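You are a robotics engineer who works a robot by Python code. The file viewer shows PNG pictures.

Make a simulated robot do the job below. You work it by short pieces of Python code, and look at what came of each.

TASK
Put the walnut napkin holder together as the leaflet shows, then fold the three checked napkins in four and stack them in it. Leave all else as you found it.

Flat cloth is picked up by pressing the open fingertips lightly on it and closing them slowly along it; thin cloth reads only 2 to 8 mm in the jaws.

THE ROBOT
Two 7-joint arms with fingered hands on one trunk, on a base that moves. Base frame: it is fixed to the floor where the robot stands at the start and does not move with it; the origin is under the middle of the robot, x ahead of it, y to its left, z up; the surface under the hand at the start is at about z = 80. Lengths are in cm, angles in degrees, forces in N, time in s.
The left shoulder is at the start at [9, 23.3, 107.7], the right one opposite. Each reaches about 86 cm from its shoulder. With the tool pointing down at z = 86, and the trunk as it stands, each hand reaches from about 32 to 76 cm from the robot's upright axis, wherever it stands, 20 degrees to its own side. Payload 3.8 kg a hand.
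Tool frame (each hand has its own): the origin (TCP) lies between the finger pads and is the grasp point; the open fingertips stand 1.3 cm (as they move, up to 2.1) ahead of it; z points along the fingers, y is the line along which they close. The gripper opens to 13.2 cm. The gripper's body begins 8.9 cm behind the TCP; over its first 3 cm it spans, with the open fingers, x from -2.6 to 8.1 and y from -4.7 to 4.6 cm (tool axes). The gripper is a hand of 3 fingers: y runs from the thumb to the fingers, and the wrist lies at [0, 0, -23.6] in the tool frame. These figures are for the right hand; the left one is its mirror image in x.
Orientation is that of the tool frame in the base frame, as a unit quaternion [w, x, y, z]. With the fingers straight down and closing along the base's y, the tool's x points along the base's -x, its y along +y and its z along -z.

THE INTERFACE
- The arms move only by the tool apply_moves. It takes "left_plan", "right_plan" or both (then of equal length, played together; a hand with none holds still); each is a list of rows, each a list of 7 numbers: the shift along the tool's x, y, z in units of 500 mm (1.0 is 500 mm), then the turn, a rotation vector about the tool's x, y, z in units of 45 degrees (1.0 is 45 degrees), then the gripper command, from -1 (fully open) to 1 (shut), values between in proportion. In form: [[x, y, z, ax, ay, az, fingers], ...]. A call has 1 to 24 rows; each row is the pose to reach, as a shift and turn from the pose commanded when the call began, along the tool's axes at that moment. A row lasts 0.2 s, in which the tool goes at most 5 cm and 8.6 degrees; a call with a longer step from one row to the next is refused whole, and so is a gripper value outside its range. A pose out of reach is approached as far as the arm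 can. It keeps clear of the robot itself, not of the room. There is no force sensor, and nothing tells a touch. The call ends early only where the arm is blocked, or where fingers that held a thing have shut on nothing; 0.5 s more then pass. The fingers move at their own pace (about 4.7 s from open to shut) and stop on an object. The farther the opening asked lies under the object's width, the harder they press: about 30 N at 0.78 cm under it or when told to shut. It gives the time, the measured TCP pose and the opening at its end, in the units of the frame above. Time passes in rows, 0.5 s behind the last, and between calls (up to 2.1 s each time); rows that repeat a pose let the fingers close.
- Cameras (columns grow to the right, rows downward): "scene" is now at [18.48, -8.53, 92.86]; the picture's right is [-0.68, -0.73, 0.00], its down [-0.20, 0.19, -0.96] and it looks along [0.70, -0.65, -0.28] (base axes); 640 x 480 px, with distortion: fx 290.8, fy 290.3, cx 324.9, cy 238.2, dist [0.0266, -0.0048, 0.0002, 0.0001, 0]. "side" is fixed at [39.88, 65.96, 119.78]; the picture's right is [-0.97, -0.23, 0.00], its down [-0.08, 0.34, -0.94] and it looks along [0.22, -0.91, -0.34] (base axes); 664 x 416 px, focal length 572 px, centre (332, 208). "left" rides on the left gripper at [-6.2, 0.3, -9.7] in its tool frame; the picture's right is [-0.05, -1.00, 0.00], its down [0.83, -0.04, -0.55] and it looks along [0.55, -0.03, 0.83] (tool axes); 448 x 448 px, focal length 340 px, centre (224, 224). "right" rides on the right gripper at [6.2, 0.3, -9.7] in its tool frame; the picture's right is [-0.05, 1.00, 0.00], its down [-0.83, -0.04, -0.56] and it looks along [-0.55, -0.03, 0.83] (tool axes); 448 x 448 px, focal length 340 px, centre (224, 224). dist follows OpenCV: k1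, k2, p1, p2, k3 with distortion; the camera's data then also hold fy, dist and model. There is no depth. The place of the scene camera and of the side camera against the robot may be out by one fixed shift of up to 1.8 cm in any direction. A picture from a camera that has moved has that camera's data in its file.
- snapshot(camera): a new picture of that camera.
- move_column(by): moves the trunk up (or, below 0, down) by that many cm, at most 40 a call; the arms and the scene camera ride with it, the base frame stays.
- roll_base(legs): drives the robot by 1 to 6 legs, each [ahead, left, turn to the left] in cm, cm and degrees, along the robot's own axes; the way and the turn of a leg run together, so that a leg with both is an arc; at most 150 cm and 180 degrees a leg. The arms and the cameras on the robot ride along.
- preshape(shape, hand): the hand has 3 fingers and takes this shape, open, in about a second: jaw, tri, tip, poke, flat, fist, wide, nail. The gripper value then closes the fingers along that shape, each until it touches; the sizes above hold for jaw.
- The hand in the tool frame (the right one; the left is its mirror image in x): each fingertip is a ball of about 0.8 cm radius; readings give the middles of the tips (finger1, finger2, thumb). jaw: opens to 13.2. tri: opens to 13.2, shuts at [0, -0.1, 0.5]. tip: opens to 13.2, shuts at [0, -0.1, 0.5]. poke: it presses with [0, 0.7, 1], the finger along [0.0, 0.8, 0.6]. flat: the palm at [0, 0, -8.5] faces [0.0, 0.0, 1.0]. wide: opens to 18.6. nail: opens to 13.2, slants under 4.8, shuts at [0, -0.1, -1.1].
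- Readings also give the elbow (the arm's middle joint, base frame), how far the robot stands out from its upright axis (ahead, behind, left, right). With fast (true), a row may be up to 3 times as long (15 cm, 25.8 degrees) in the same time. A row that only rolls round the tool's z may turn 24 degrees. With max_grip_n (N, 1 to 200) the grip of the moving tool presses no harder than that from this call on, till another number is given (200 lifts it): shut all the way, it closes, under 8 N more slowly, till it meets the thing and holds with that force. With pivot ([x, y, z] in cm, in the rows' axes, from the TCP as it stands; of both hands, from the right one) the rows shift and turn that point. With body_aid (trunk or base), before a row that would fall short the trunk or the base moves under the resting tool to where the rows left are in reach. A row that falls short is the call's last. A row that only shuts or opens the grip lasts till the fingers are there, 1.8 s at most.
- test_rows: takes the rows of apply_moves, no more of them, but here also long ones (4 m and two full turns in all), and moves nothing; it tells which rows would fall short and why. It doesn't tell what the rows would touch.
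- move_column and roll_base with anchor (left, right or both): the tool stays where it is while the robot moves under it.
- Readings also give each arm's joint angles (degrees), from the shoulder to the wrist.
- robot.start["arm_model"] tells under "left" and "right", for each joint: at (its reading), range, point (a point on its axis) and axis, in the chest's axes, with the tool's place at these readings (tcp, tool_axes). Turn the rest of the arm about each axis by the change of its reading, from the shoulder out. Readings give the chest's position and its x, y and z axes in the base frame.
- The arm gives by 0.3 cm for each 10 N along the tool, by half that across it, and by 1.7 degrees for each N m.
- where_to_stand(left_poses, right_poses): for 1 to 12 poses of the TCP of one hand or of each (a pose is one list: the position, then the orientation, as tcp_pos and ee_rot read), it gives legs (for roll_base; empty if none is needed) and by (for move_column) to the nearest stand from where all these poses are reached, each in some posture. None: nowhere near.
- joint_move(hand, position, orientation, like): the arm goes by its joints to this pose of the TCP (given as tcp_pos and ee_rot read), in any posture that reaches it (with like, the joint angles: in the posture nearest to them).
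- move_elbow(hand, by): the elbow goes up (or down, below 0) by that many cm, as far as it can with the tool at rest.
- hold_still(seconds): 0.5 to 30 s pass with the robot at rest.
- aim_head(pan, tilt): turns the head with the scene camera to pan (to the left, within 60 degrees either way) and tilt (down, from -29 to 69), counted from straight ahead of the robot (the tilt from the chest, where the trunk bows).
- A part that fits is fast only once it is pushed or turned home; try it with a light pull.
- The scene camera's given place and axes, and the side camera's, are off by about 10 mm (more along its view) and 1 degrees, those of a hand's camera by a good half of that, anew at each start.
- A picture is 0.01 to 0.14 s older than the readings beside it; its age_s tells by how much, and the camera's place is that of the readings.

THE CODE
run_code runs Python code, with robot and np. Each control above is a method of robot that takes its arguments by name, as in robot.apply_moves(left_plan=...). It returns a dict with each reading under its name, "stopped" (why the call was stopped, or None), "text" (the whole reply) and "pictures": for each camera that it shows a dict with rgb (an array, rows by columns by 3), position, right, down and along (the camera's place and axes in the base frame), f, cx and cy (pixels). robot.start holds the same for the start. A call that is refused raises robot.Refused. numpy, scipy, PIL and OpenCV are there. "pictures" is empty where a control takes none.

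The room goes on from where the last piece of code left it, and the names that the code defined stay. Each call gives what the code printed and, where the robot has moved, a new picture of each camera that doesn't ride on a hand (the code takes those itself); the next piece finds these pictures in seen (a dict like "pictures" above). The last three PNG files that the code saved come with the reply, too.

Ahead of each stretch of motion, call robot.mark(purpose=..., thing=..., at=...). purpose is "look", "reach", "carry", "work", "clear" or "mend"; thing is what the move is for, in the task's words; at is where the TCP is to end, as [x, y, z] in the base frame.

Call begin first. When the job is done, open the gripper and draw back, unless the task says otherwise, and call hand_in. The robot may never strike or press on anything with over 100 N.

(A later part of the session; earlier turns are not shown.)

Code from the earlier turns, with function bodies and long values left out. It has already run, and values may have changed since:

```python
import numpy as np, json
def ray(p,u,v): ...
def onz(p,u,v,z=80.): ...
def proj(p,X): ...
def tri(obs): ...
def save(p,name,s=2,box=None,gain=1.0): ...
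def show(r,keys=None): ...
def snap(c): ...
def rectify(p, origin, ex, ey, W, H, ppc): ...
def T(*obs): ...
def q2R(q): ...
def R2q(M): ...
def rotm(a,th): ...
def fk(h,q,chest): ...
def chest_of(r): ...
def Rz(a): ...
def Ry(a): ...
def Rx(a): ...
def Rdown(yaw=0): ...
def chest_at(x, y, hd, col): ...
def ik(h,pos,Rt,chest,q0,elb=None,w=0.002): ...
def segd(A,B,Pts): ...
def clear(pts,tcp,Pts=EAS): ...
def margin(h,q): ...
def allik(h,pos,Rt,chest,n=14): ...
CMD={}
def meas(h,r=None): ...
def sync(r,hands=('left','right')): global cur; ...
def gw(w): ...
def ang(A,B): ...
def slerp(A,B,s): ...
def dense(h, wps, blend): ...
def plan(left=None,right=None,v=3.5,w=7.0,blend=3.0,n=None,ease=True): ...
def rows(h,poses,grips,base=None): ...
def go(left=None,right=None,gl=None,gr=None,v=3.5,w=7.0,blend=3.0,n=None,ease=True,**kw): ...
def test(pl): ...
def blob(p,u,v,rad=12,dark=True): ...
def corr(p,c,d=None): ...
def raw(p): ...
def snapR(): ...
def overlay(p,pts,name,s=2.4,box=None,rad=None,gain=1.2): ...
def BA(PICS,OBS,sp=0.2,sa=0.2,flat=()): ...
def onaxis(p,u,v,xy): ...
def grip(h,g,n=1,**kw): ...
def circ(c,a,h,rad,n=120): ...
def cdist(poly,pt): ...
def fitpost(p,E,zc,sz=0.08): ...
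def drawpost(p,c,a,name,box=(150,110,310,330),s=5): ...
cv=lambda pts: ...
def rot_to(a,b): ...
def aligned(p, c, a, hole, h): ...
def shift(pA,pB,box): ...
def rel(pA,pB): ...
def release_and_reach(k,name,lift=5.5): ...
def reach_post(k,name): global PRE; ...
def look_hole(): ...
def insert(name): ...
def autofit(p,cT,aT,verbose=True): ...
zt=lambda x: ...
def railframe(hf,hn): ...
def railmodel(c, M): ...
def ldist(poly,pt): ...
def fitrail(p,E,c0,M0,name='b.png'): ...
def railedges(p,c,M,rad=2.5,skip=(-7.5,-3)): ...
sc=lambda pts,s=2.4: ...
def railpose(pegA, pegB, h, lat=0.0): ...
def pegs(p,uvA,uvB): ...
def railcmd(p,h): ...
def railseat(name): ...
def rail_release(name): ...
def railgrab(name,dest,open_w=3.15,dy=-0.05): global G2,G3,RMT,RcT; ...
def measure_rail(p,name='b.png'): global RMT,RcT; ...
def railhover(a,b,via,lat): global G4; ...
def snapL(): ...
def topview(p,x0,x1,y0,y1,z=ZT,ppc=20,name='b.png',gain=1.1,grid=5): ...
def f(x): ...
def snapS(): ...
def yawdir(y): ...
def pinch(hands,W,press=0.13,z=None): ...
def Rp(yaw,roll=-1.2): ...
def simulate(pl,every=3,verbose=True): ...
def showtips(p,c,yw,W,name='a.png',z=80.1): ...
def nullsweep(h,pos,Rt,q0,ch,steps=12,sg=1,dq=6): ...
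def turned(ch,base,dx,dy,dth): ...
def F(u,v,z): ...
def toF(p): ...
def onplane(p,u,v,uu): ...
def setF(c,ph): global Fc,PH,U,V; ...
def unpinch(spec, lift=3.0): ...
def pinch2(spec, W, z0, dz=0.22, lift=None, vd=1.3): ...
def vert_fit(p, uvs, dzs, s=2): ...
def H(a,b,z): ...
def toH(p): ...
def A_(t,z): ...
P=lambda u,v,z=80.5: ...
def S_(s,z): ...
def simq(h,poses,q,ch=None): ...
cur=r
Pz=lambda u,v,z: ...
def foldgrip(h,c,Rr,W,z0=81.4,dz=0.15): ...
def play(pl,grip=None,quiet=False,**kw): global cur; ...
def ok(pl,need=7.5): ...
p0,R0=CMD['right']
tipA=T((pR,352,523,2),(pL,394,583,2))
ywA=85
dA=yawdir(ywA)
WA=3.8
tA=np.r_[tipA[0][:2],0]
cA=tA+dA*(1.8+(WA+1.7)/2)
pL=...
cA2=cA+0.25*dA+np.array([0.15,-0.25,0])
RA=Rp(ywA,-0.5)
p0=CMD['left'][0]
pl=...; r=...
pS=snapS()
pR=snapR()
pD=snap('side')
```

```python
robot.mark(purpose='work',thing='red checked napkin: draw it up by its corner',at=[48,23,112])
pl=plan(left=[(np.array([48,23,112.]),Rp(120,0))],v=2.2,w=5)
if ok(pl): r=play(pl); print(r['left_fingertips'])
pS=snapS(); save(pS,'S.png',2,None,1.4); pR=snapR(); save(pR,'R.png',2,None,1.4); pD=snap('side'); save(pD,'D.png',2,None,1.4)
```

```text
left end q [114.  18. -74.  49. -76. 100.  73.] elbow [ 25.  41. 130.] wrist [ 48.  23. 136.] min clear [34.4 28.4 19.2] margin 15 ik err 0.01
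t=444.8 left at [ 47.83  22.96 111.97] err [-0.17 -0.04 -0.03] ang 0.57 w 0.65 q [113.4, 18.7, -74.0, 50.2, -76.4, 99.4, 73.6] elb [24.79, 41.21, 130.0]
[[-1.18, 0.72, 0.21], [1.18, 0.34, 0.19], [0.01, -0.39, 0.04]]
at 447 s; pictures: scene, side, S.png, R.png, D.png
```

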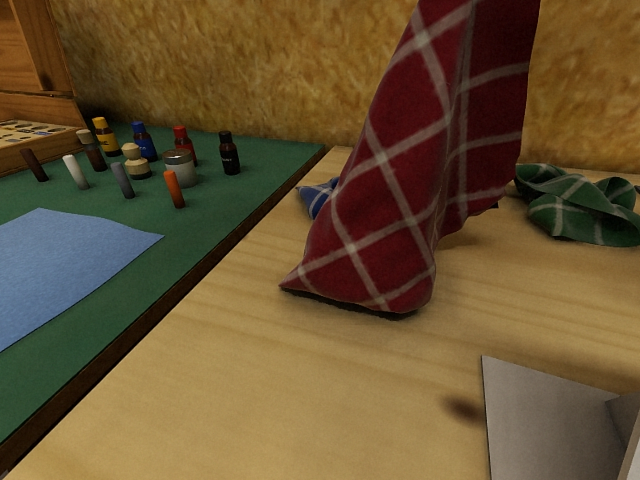

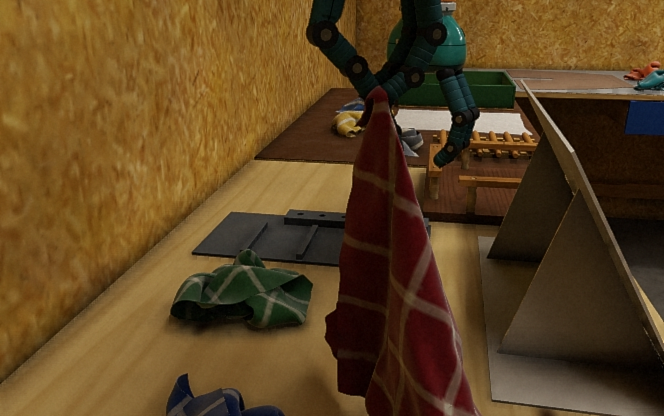

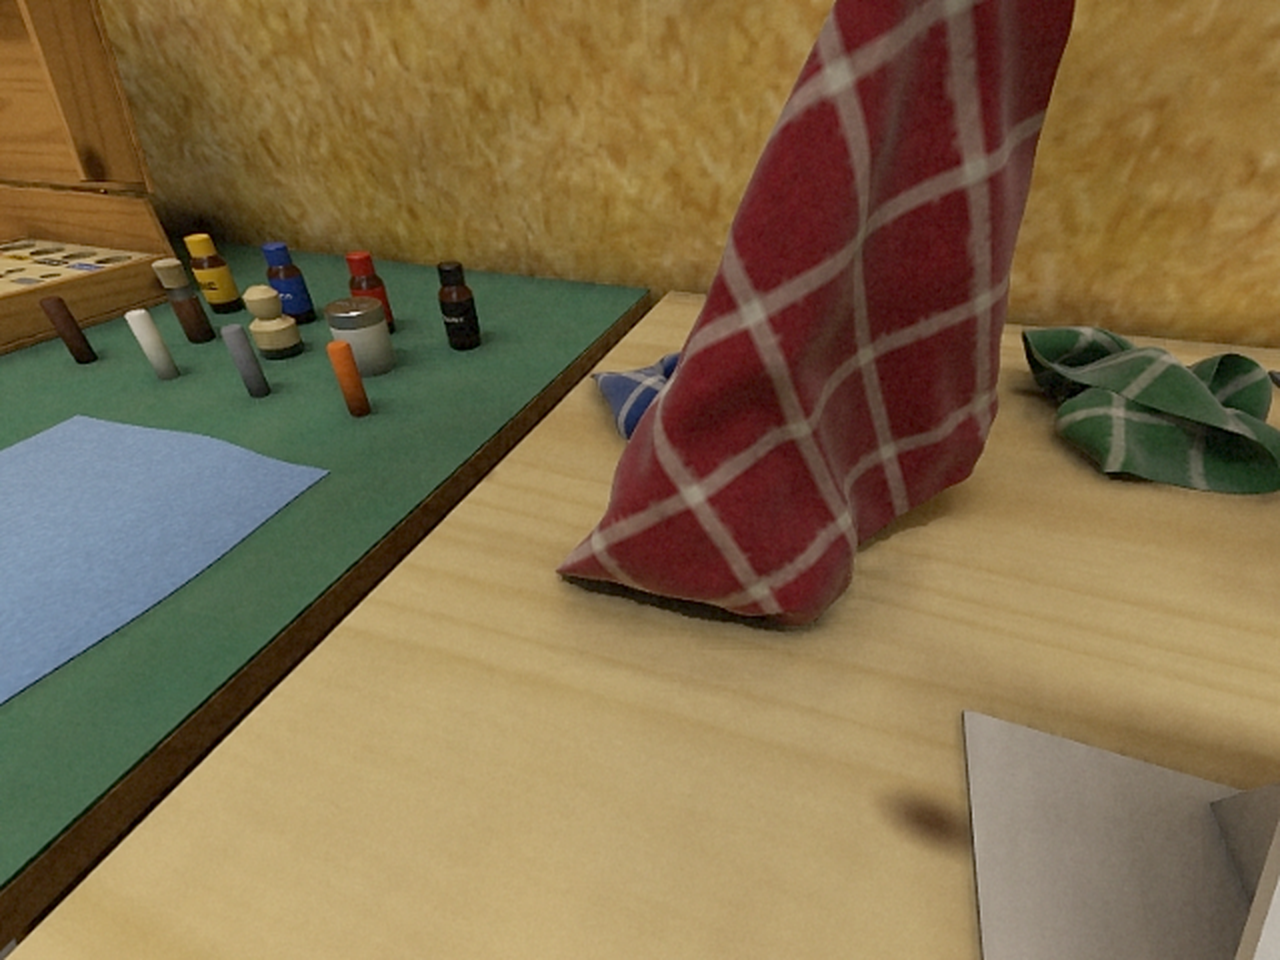

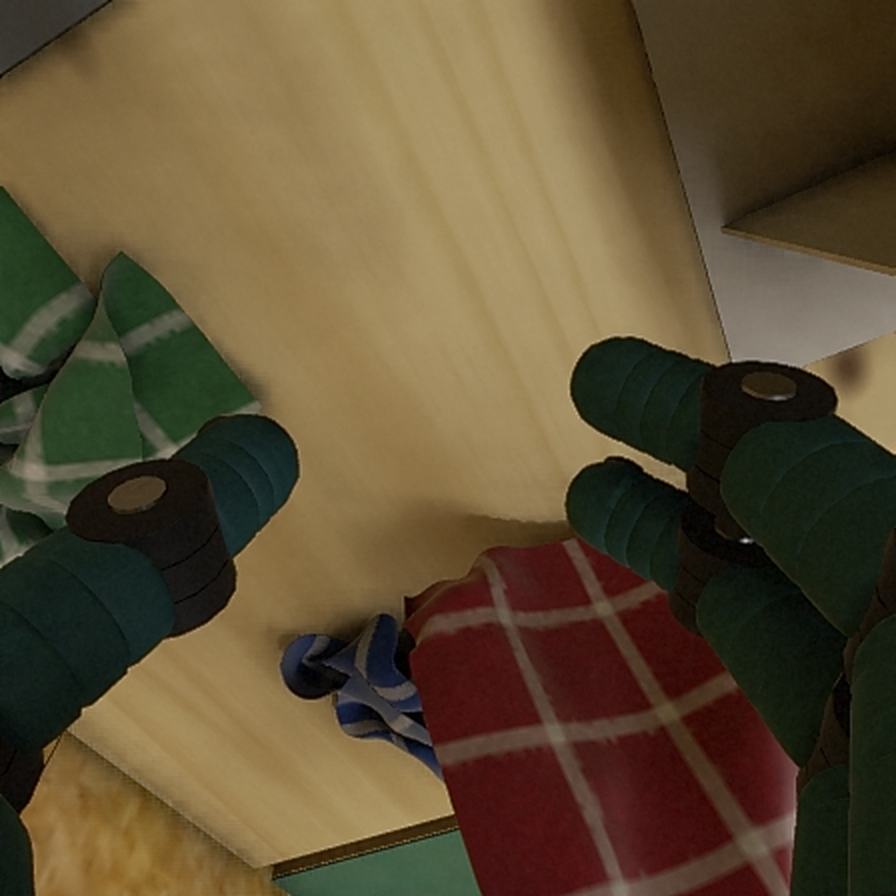

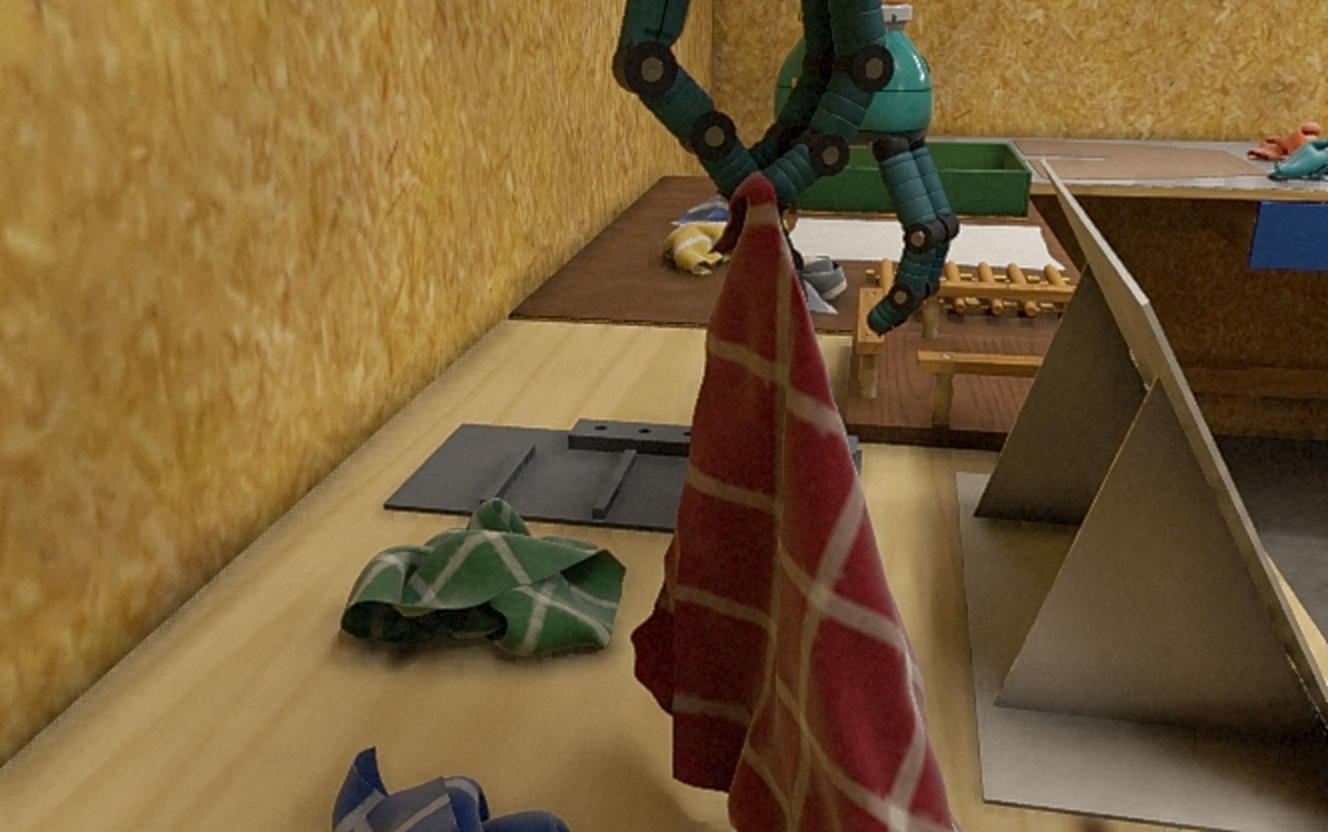

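```python
robot.mark(purpose='work',thing='red checked napkin: trail the second corner onto the table',at=[42,41.5,96.5])
pl=plan(left=[(np.array([44.5,19.5,113.]),Rp(152,0)),(np.array([44.3,25,109.]),Rp(156,0)),(np.array([43.5,31,105.]),Rp(158,0)),(np.array([43,37,100.]),Rp(160,0)),(np.array([42,41.5,96.5]),Rp(160,0))],v=2.0,w=5,blend=2)
if ok(pl): r=play(pl); print(r['left_fingertips'])
pS=snapS(); save(pS,'S.png',2,None,1.4); pR=snapR(); save(pR,'R.png',2,None,1.4); pL=snapL(); save(pL,'L.png',2,None,1.4)
```

```text
left end q [ 93.  50. -81.  89. -83.  83. 115.] elbow [ 19.  60. 124.] wrist [ 42.  41. 120.] min clear [34.5 28.9 15.3] margin 15 ik err 0.01
t=451.8 left at [41.93 41.52 96.58] err [-0.07  0.02  0.08] ang 0.66 w 0.6 q [94.4, 50.6, -82.6, 89.8, -82.5, 82.1, 114.8] elb [19.11, 60.39, 124.01]
[[-1.18, 0.72, 0.21], [1.17, 0.12, 0.18], [0.01, -0.39, 0.04]]
at 452 s; pictures: scene, side, S.png, R.png, L.png
```

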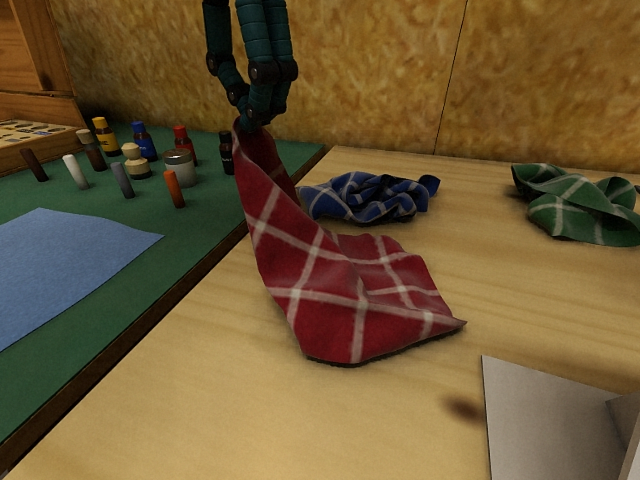

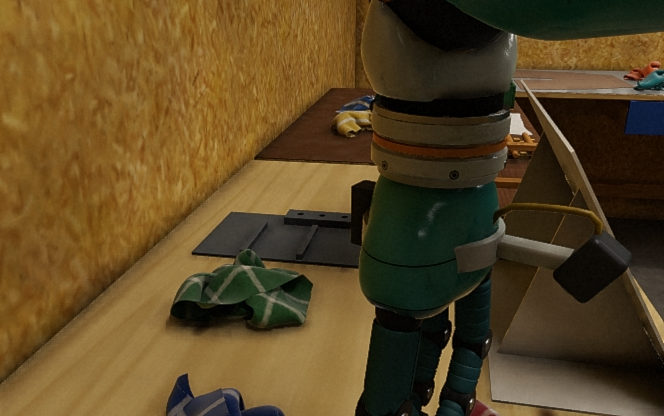

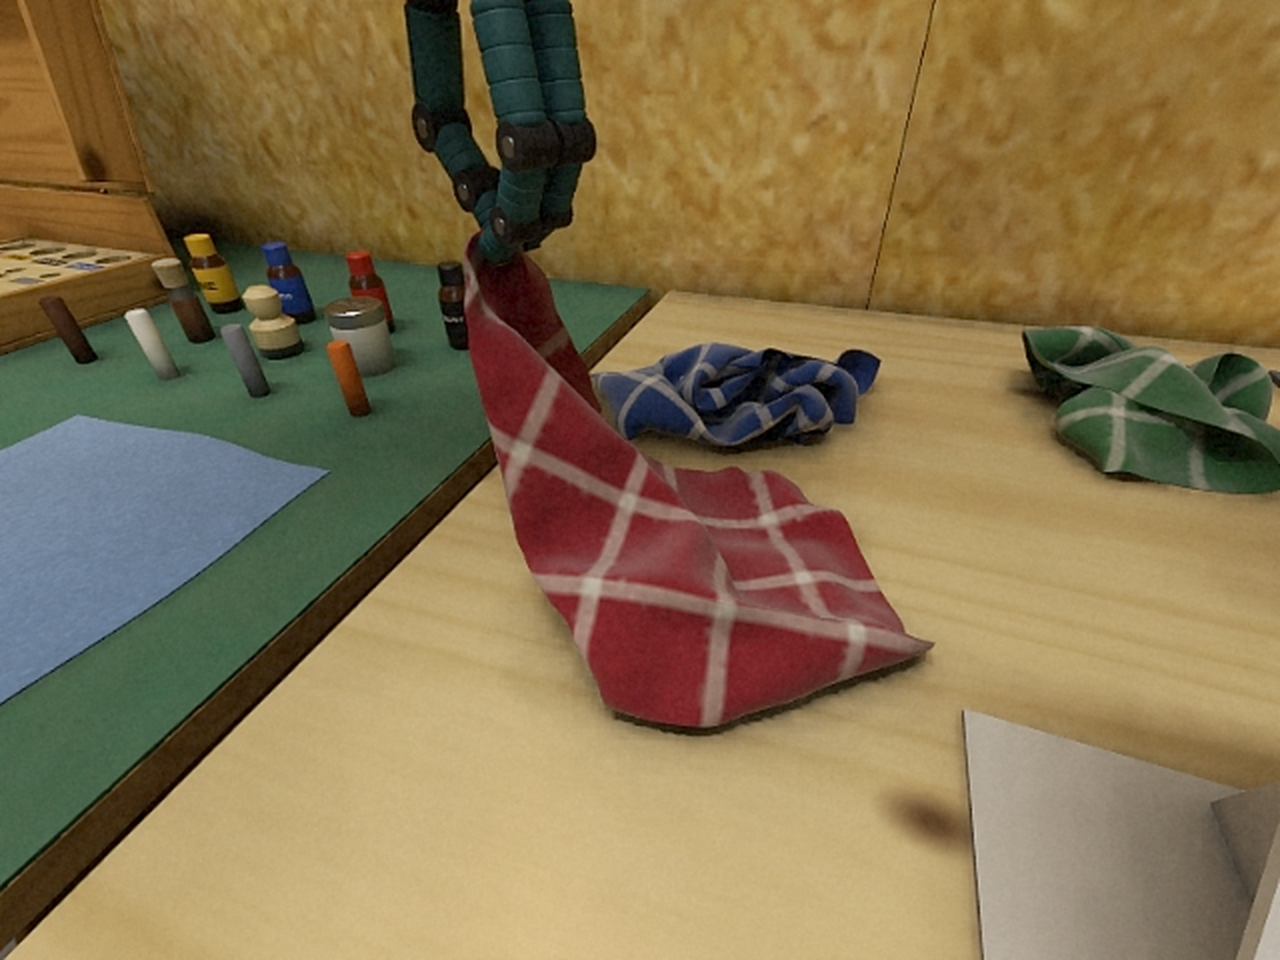

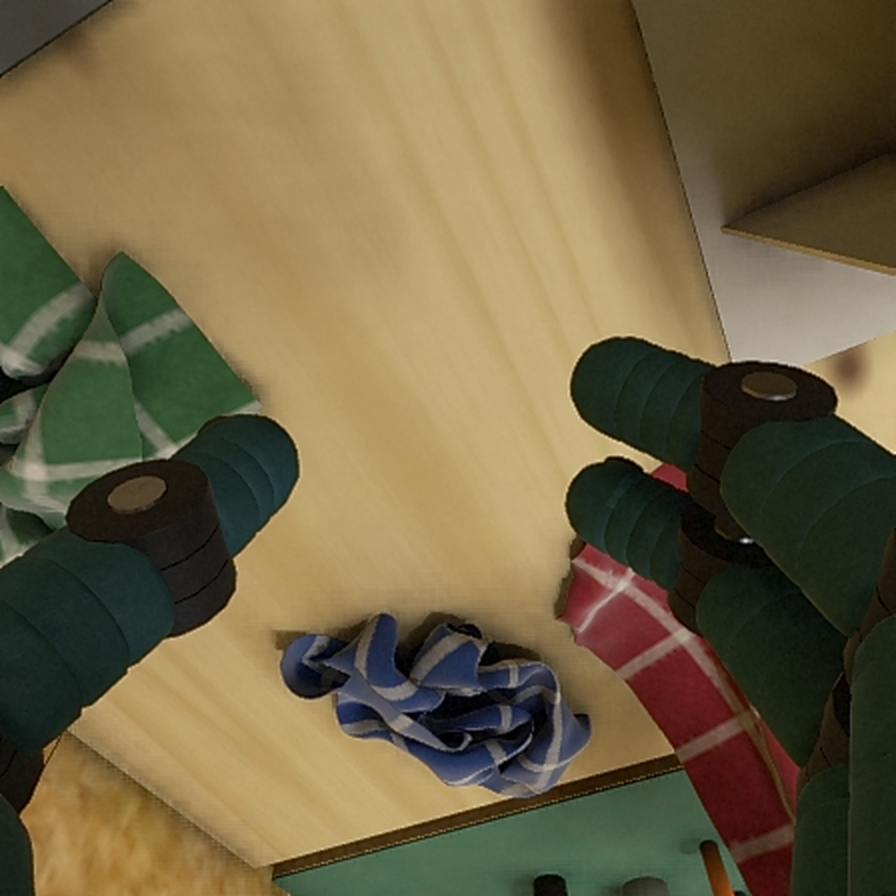

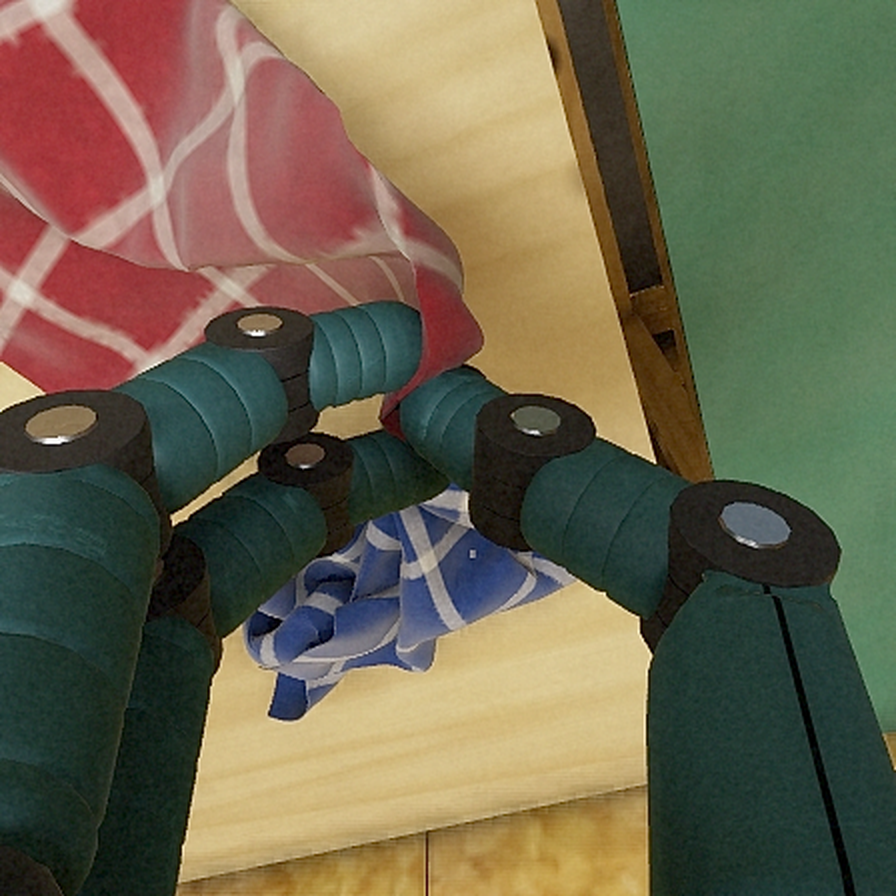

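```python
for uv in [(768,520),(755,473),(825,508),(780,473),(805,578),(670,468)]: print(uv,onz(pS,uv[0]/2,uv[1]/2,80.8).round(1))
robot.mark(purpose='reach',thing='second corner of the red checked napkin',at=[47.5,26,81.3])
pl=plan(right=[(np.array([47,16,95.]),Rp(68,-0.4)),(np.array([47.5,25,87.]),Rp(68,-0.4))],v=3,blend=4)
if ok(pl):
    r=play(pl,{'right':gw(3.6)})
    pR=snapR(); save(pR,'R.png',2,None,1.5); pS=snapS(); save(pS,'S.png',6,(320,190,480,310),1.4); topview(pR,38,58,16,36,80.8,40,'b.png',1.5,2)
```

```text
(768, 520) [45.  27.6 80.8]
(755, 473) [49.4 29.6 80.8]
(825, 508) [47.5 24.6 80.8]
(780, 473) [50.1 28.  80.8]
(805, 578) [41.1 24.6 80.8]
(670, 468) [47.8 35.  80.8]
right end q [  99.   28. -101.   71.  -75.   67.   93.] elbow [ 36.  -0. 122.] wrist [ 48.  25. 111.] min clear [14.1 13.8 15.1] margin 40 ik err 0.0
t=454.6 right at [47.56 24.99 86.83] err [ 0.06 -0.01 -0.17] ang 0.64 w 3.55 q [98.2, 27.6, -100.4, 69.6, -74.6, 67.0, 92.6] elb [35.99, -0.1, 121.61]
at 455 s; pictures: scene, side, R.png, S.png, b.png
```

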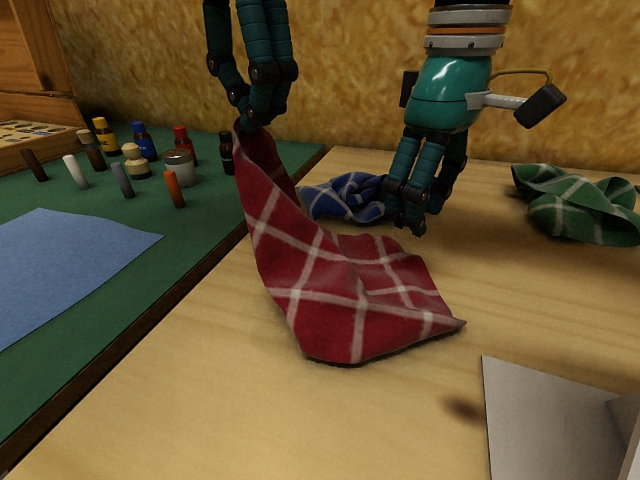

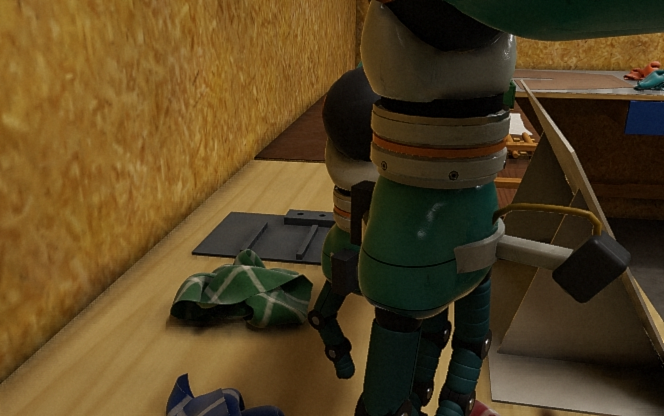

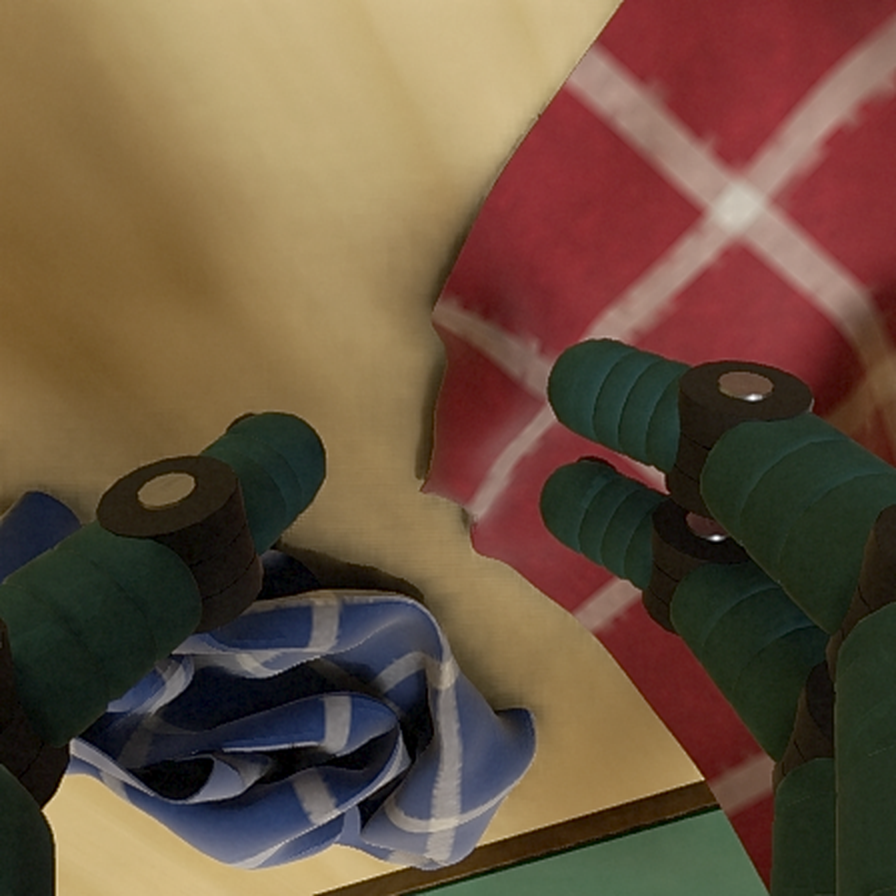

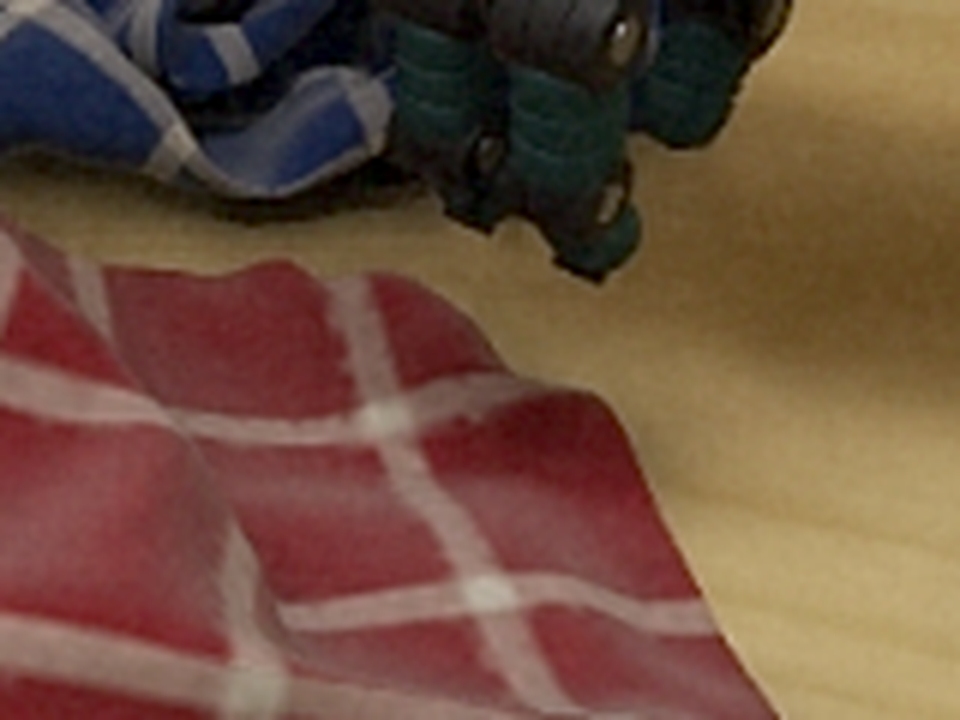

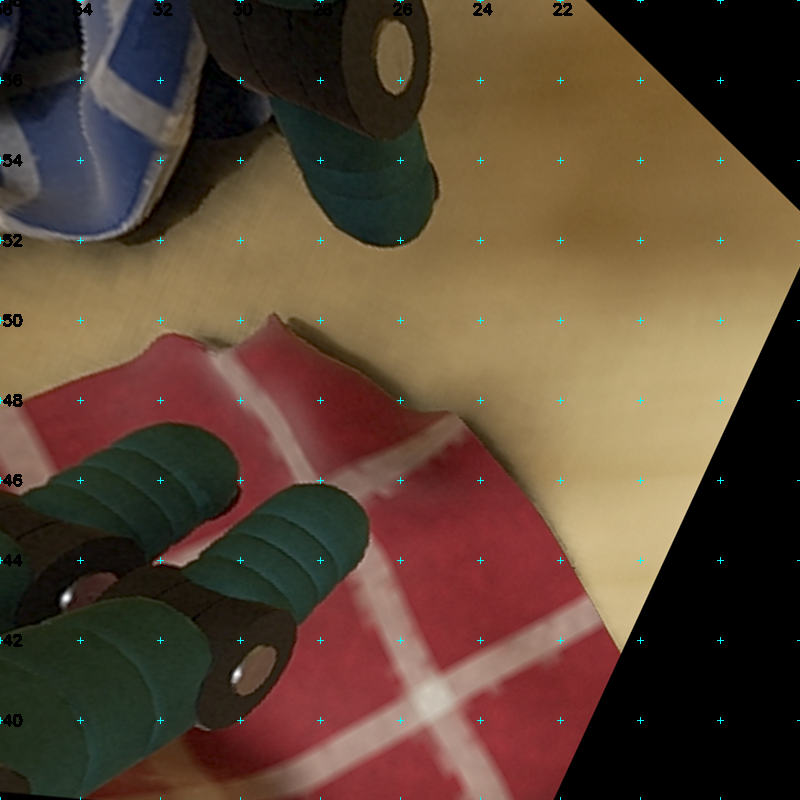

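```python
sync(cur)
ywB=68; dB=yawdir(ywB); WB=2.7; thB=np.array([48.35,27.15,0]); cB=thB+dB*(WB+1.7)/2; RB=Rp(ywB,0); print(cB)
robot.mark(purpose='reach',thing='second corner of the red checked napkin',at=[float(cB[0]),float(cB[1]),81.2])
r=go(right=[(np.r_[cB[:2],83.6],RB)],gr=gw(WB),v=2)
pR=snapR(); showtips(pR,cB,ywB,WB,'a.png',80.7)
r=pinch2({'right':(cB,RB)},WB,{'right':81.2})
pR=snapR(); save(pR,'R.png',2,None,1.5)
```

```text
[46.31 27.97  0.  ]
t=455.7 right at [46.38 27.98 83.61] err [0.07 0.01 0.01] ang 0.27 w 2.67 q [96.0, 21.4, -101.3, 65.3, -76.5, 64.6, 94.3] elb [35.41, 2.8, 119.28]
t=458.8 right at [46.38 28.07 81.26] err [0.07 0.1  0.28] ang 0.48 w 0.72 q [93.7, 19.6, -101.9, 62.7, -77.5, 63.0, 93.4] elb [35.1, 3.31, 117.6]
right [[1.17, 0.66, 0.22], [-1.23, 0.79, 0.36], [0.04, -0.47, 0.09]]
at 459 s; pictures: scene, side, a.png, R.png
```

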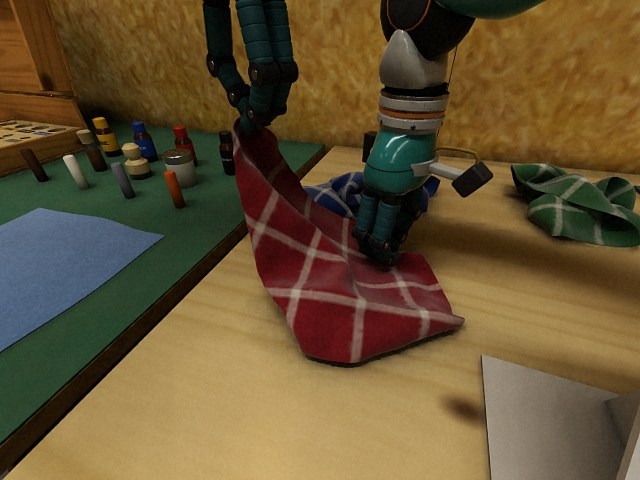

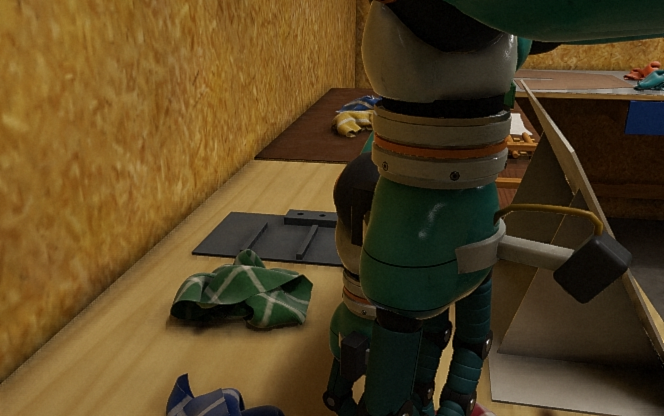

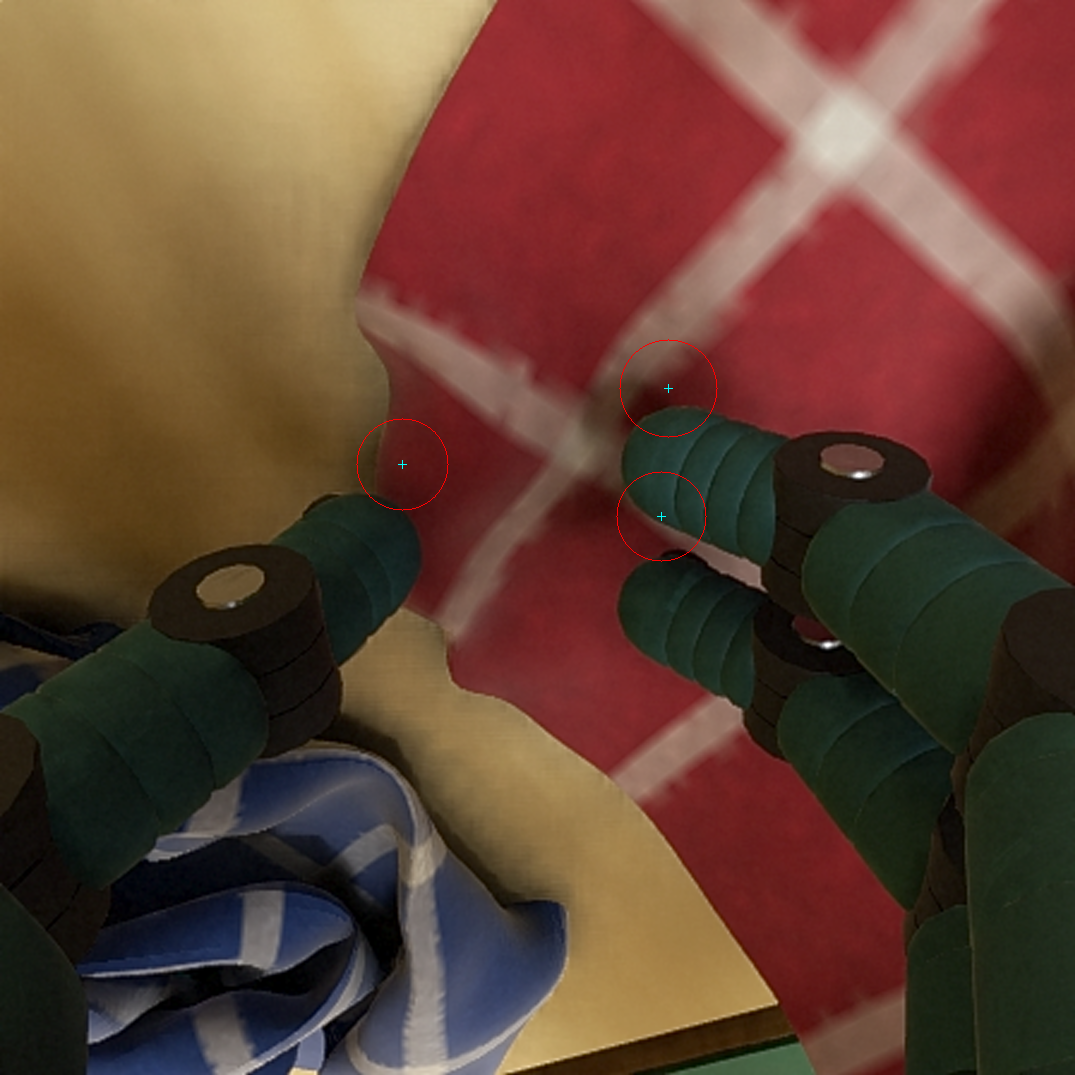

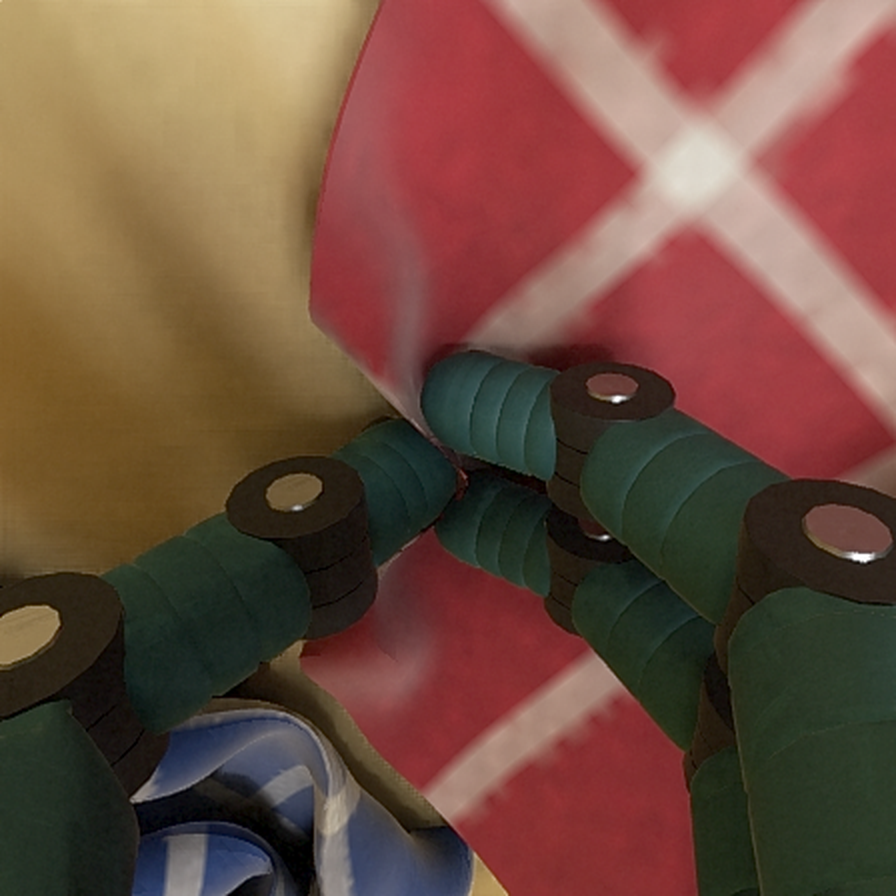

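```python
setF((49.5,30.5),22)
robot.mark(purpose='work',thing='red checked napkin: lift by two corners so it hangs open',at=[float(x) for x in F(-2,-10.5,112)])
p0=CMD['right'][0]
pl=plan(left=[(F(-2,10.7,102),Rp(152,0)),(F(-2,10.7,112),Rp(148,0))],right=[(p0+[0,0,4],RB),(F(-2,-9,98),Rp(70,0)),(F(-2,-10.5,112),Rp(72,0))],v=2.3,blend=3)
if ok(pl): r=play(pl); print(r['left_fingertips'],r['right_fingertips'])
pS=snapS(); save(pS,'S.png',2,None,1.3); pL=snapL(); save(pL,'L.png',2,None,1.3); pR=snapR(); save(pR,'R.png',2,None,1.3)
```

```text
left end q [108.  48. -76.  77. -73.  98.  99.] elbow [ 20.  57. 131.] wrist [ 44.  40. 136.] min clear [44.4 30.9 27.2] margin 17 ik err 0.01
right end q [116.  39. -92.  63. -63.  92.  76.] elbow [ 34.  -4. 134.] wrist [ 52.  20. 136.] min clear [11.  10.4 19.7] margin 23 ik err 0.01
t=462.4 left at [ 43.67  39.75 111.97] err [ 0.03  0.08 -0.03] ang 0.41 w 0.6 q [107.4, 47.8, -75.8, 77.5, -73.4, 97.8, 99.6] elb [19.71, 57.0, 130.72]
t=462.4 right at [ 51.57  19.97 111.97] err [-0.01 -0.05 -0.03] ang 0.41 w 0.62 q [115.5, 39.8, -90.5, 63.7, -64.5, 91.6, 76.6] elb [33.8, -4.2, 133.3]
[[-1.18, 0.72, 0.21], [1.23, 0.18, 0.17], [0.01, -0.39, 0.04]] [[1.15, 0.58, 0.34], [-1.16, 0.6, 0.25], [0.04, -0.47, 0.09]]
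at 464 s; pictures: scene, side, S.png, L.png, R.png
```

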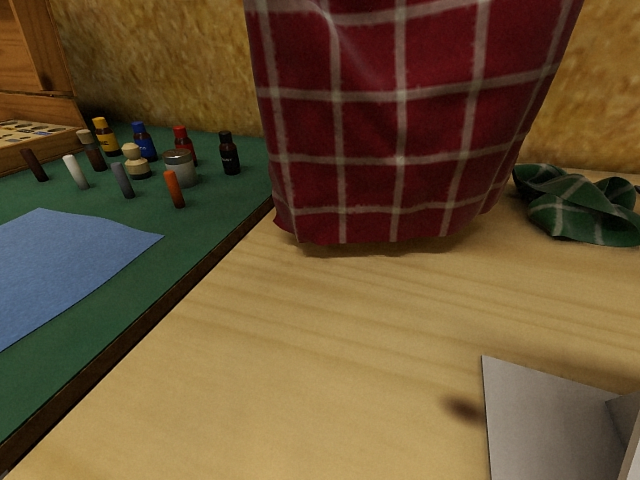

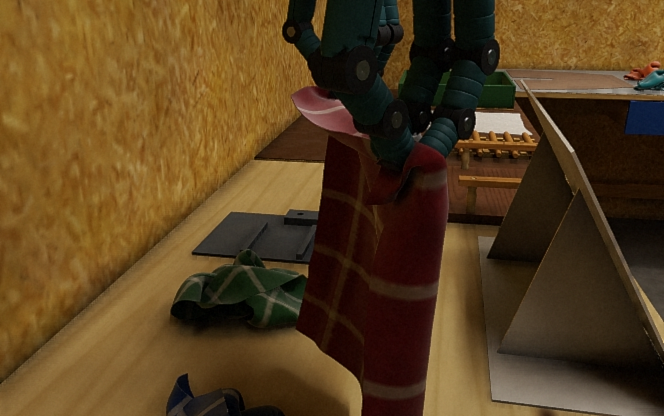

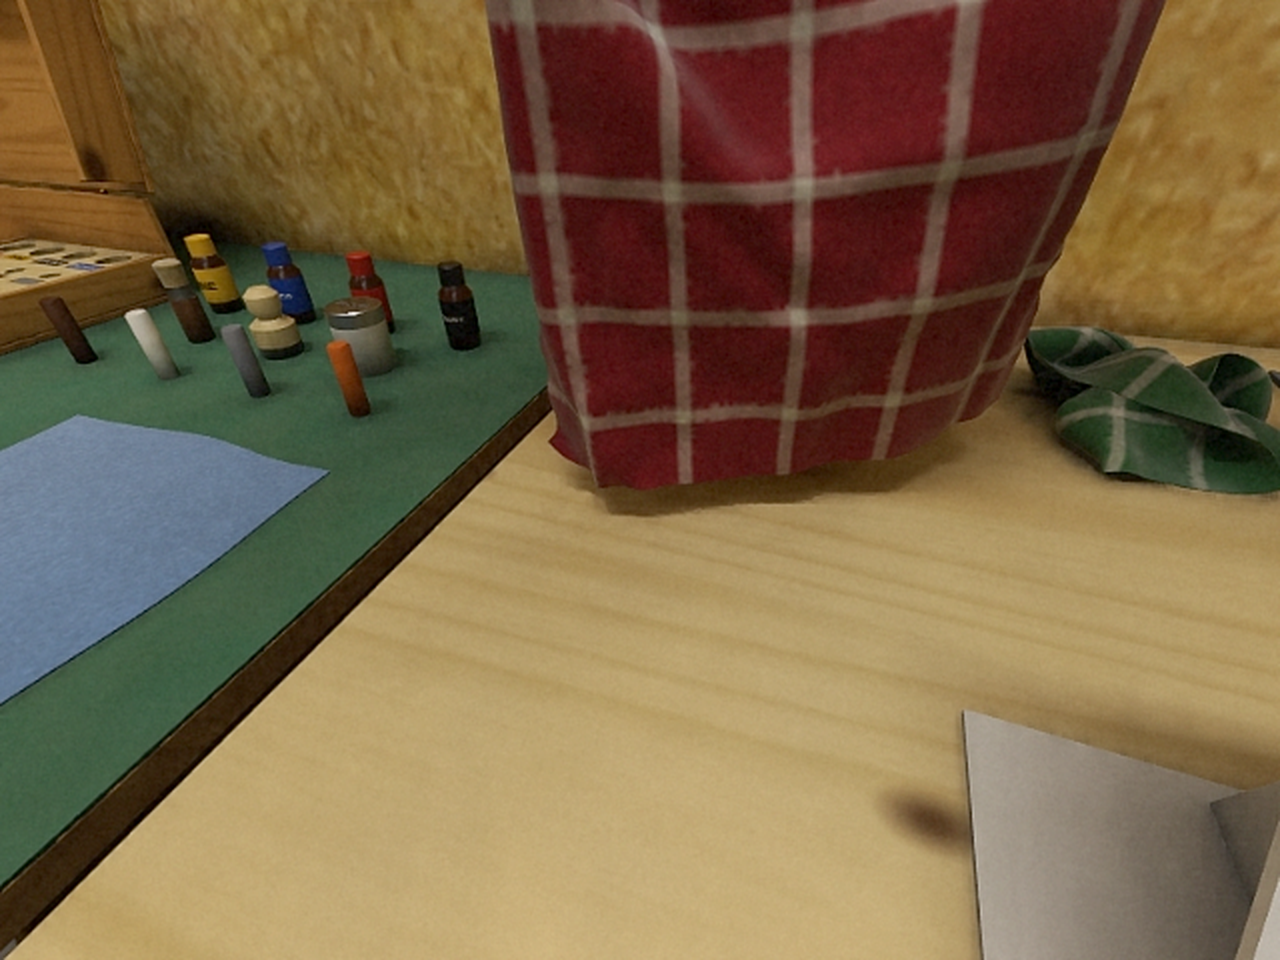

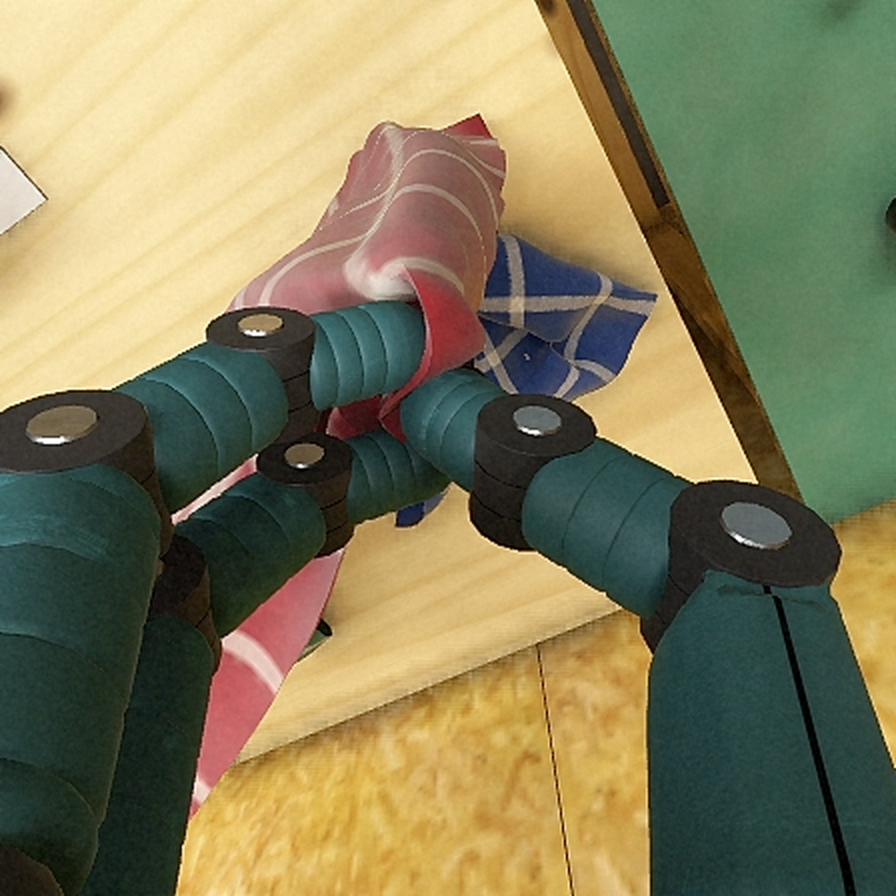

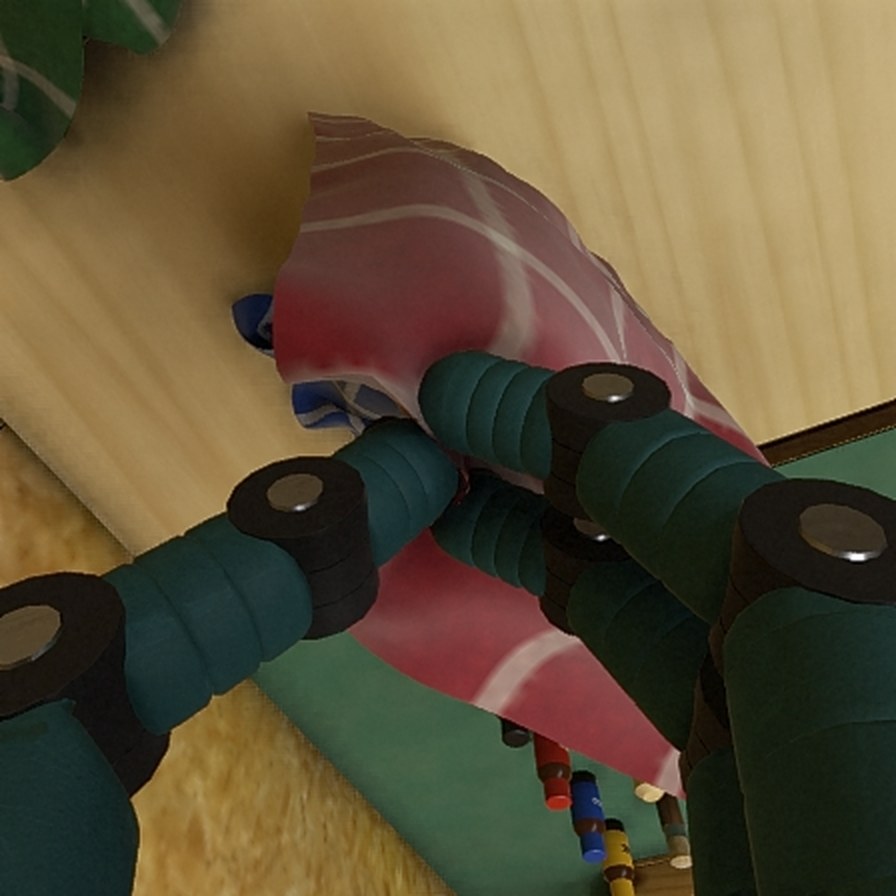

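```python
for name,uvs in [('l1',[(545,183),(565,316),(583,425)]),('l2',[(673,190),(678,316),(683,415)]),('l3',[(800,187),(795,318),(788,410)]),('l4',[(948,167),(918,305),(893,400)]),('l5',[(1085,145),(1025,275),(980,375)])]:
    p=vert_fit(pS,uvs,[0,6,12]); print(name,[toF(x) for x in p])
print('C',[toF(onz(pR,308/2,113/2,z)) for z in (82,84,86)], T((pR,308,113,2),(pS,1000,400,2)))
print('D',T((pL,480,115,2),(pS,552,442,2)))
```

```text
l1 [array([-4.8, 10.6, 99. ]), array([-4.7, 10.2, 93.2]), array([-4.7,  9.8, 87. ])]
l2 [array([-2.2,  5.1, 98.3]), array([-2.2,  4.7, 92.3]), array([-2.3,  4.2, 86.3])]
l3 [array([-1.3, -1. , 98.3]), array([-1.4, -1.7, 91.9]), array([-1.5, -2.1, 86.3])]
l4 [array([-1.5, -7.6, 99.1]), array([-1.8, -7.9, 92.7]), array([-1.8, -8. , 87.1])]
l5 [array([ -0.1, -14.2,  99.8]), array([  0. , -13.8,  93.7]), array([  0.2, -13.6,  87.8])]
C [array([  2.5, -16.7,  82. ]), array([  2. , -16.6,  84. ]), array([  1.5, -16.5,  86. ])] (array([57.3 , 15.9 , 85.25]), [0.09, 0.09])
D (array([43.93, 41.9 , 83.36]), [0.24, 0.24])
at 464 s; pictures: none, as the robot has not moved
```

```python
robot.mark(purpose='work',thing='red checked napkin: lay the lower half down for the first fold',at=[float(x) for x in F(-11.5,-10,97.5)])
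RL=Rp(150,0); RR=Rp(70,0)
wp=[(1,111.0),(0,108.3),(-5.5,103.5),(-11.5,98.5)]
pl=plan(left=[(F(u+0.5,12.7,z),RL) for u,z in wp],right=[(F(u,-10.0,z-1.2),RR) for u,z in wp],v=1.8,blend=1.5)
if ok(pl): r=play(pl); print(r['left_fingertips'],r['right_fingertips'])
pS=snapS(); save(pS,'S.png',2,None,1.3); pL=snapL(); save(pL,'L.png',2,None,1.3); pR=snapR(); save(pR,'R.png',2,None,1.3)
```

```text
left end q [ 96.  56. -80. 109. -82.  83. 120.] elbow [ 17.  62. 125.] wrist [ 35.  38. 122.] min clear [44.5 27.1 22.8] margin 17 ik err 0.01
right end q [107.  50. -97. 100. -74.  72. 100.] elbow [ 35. -11. 130.] wrist [ 43.  17. 121.] min clear [20.2 17.9 11.8] margin 23 ik err 0.01
t=467.7 left at [34.62 38.1  98.47] err [ 0.08 -0.05 -0.03] ang 0.41 w 0.6 q [95.8, 55.5, -80.6, 108.7, -81.8, 82.6, 120.1] elb [17.3, 62.19, 125.59]
t=467.7 right at [42.58 16.91 97.2 ] err [-0.   -0.01 -0.1 ] ang 0.52 w 0.6 q [107.6, 49.7, -98.2, 100.1, -74.2, 70.3, 99.3] elb [34.59, -10.61, 129.9]
[[-1.18, 0.72, 0.21], [1.23, 0.18, 0.17], [0.01, -0.39, 0.04]] [[1.15, 0.58, 0.34], [-1.15, 0.7, 0.4], [0.04, -0.47, 0.09]]
at 468 s; pictures: scene, side, S.png, L.png, R.png
```

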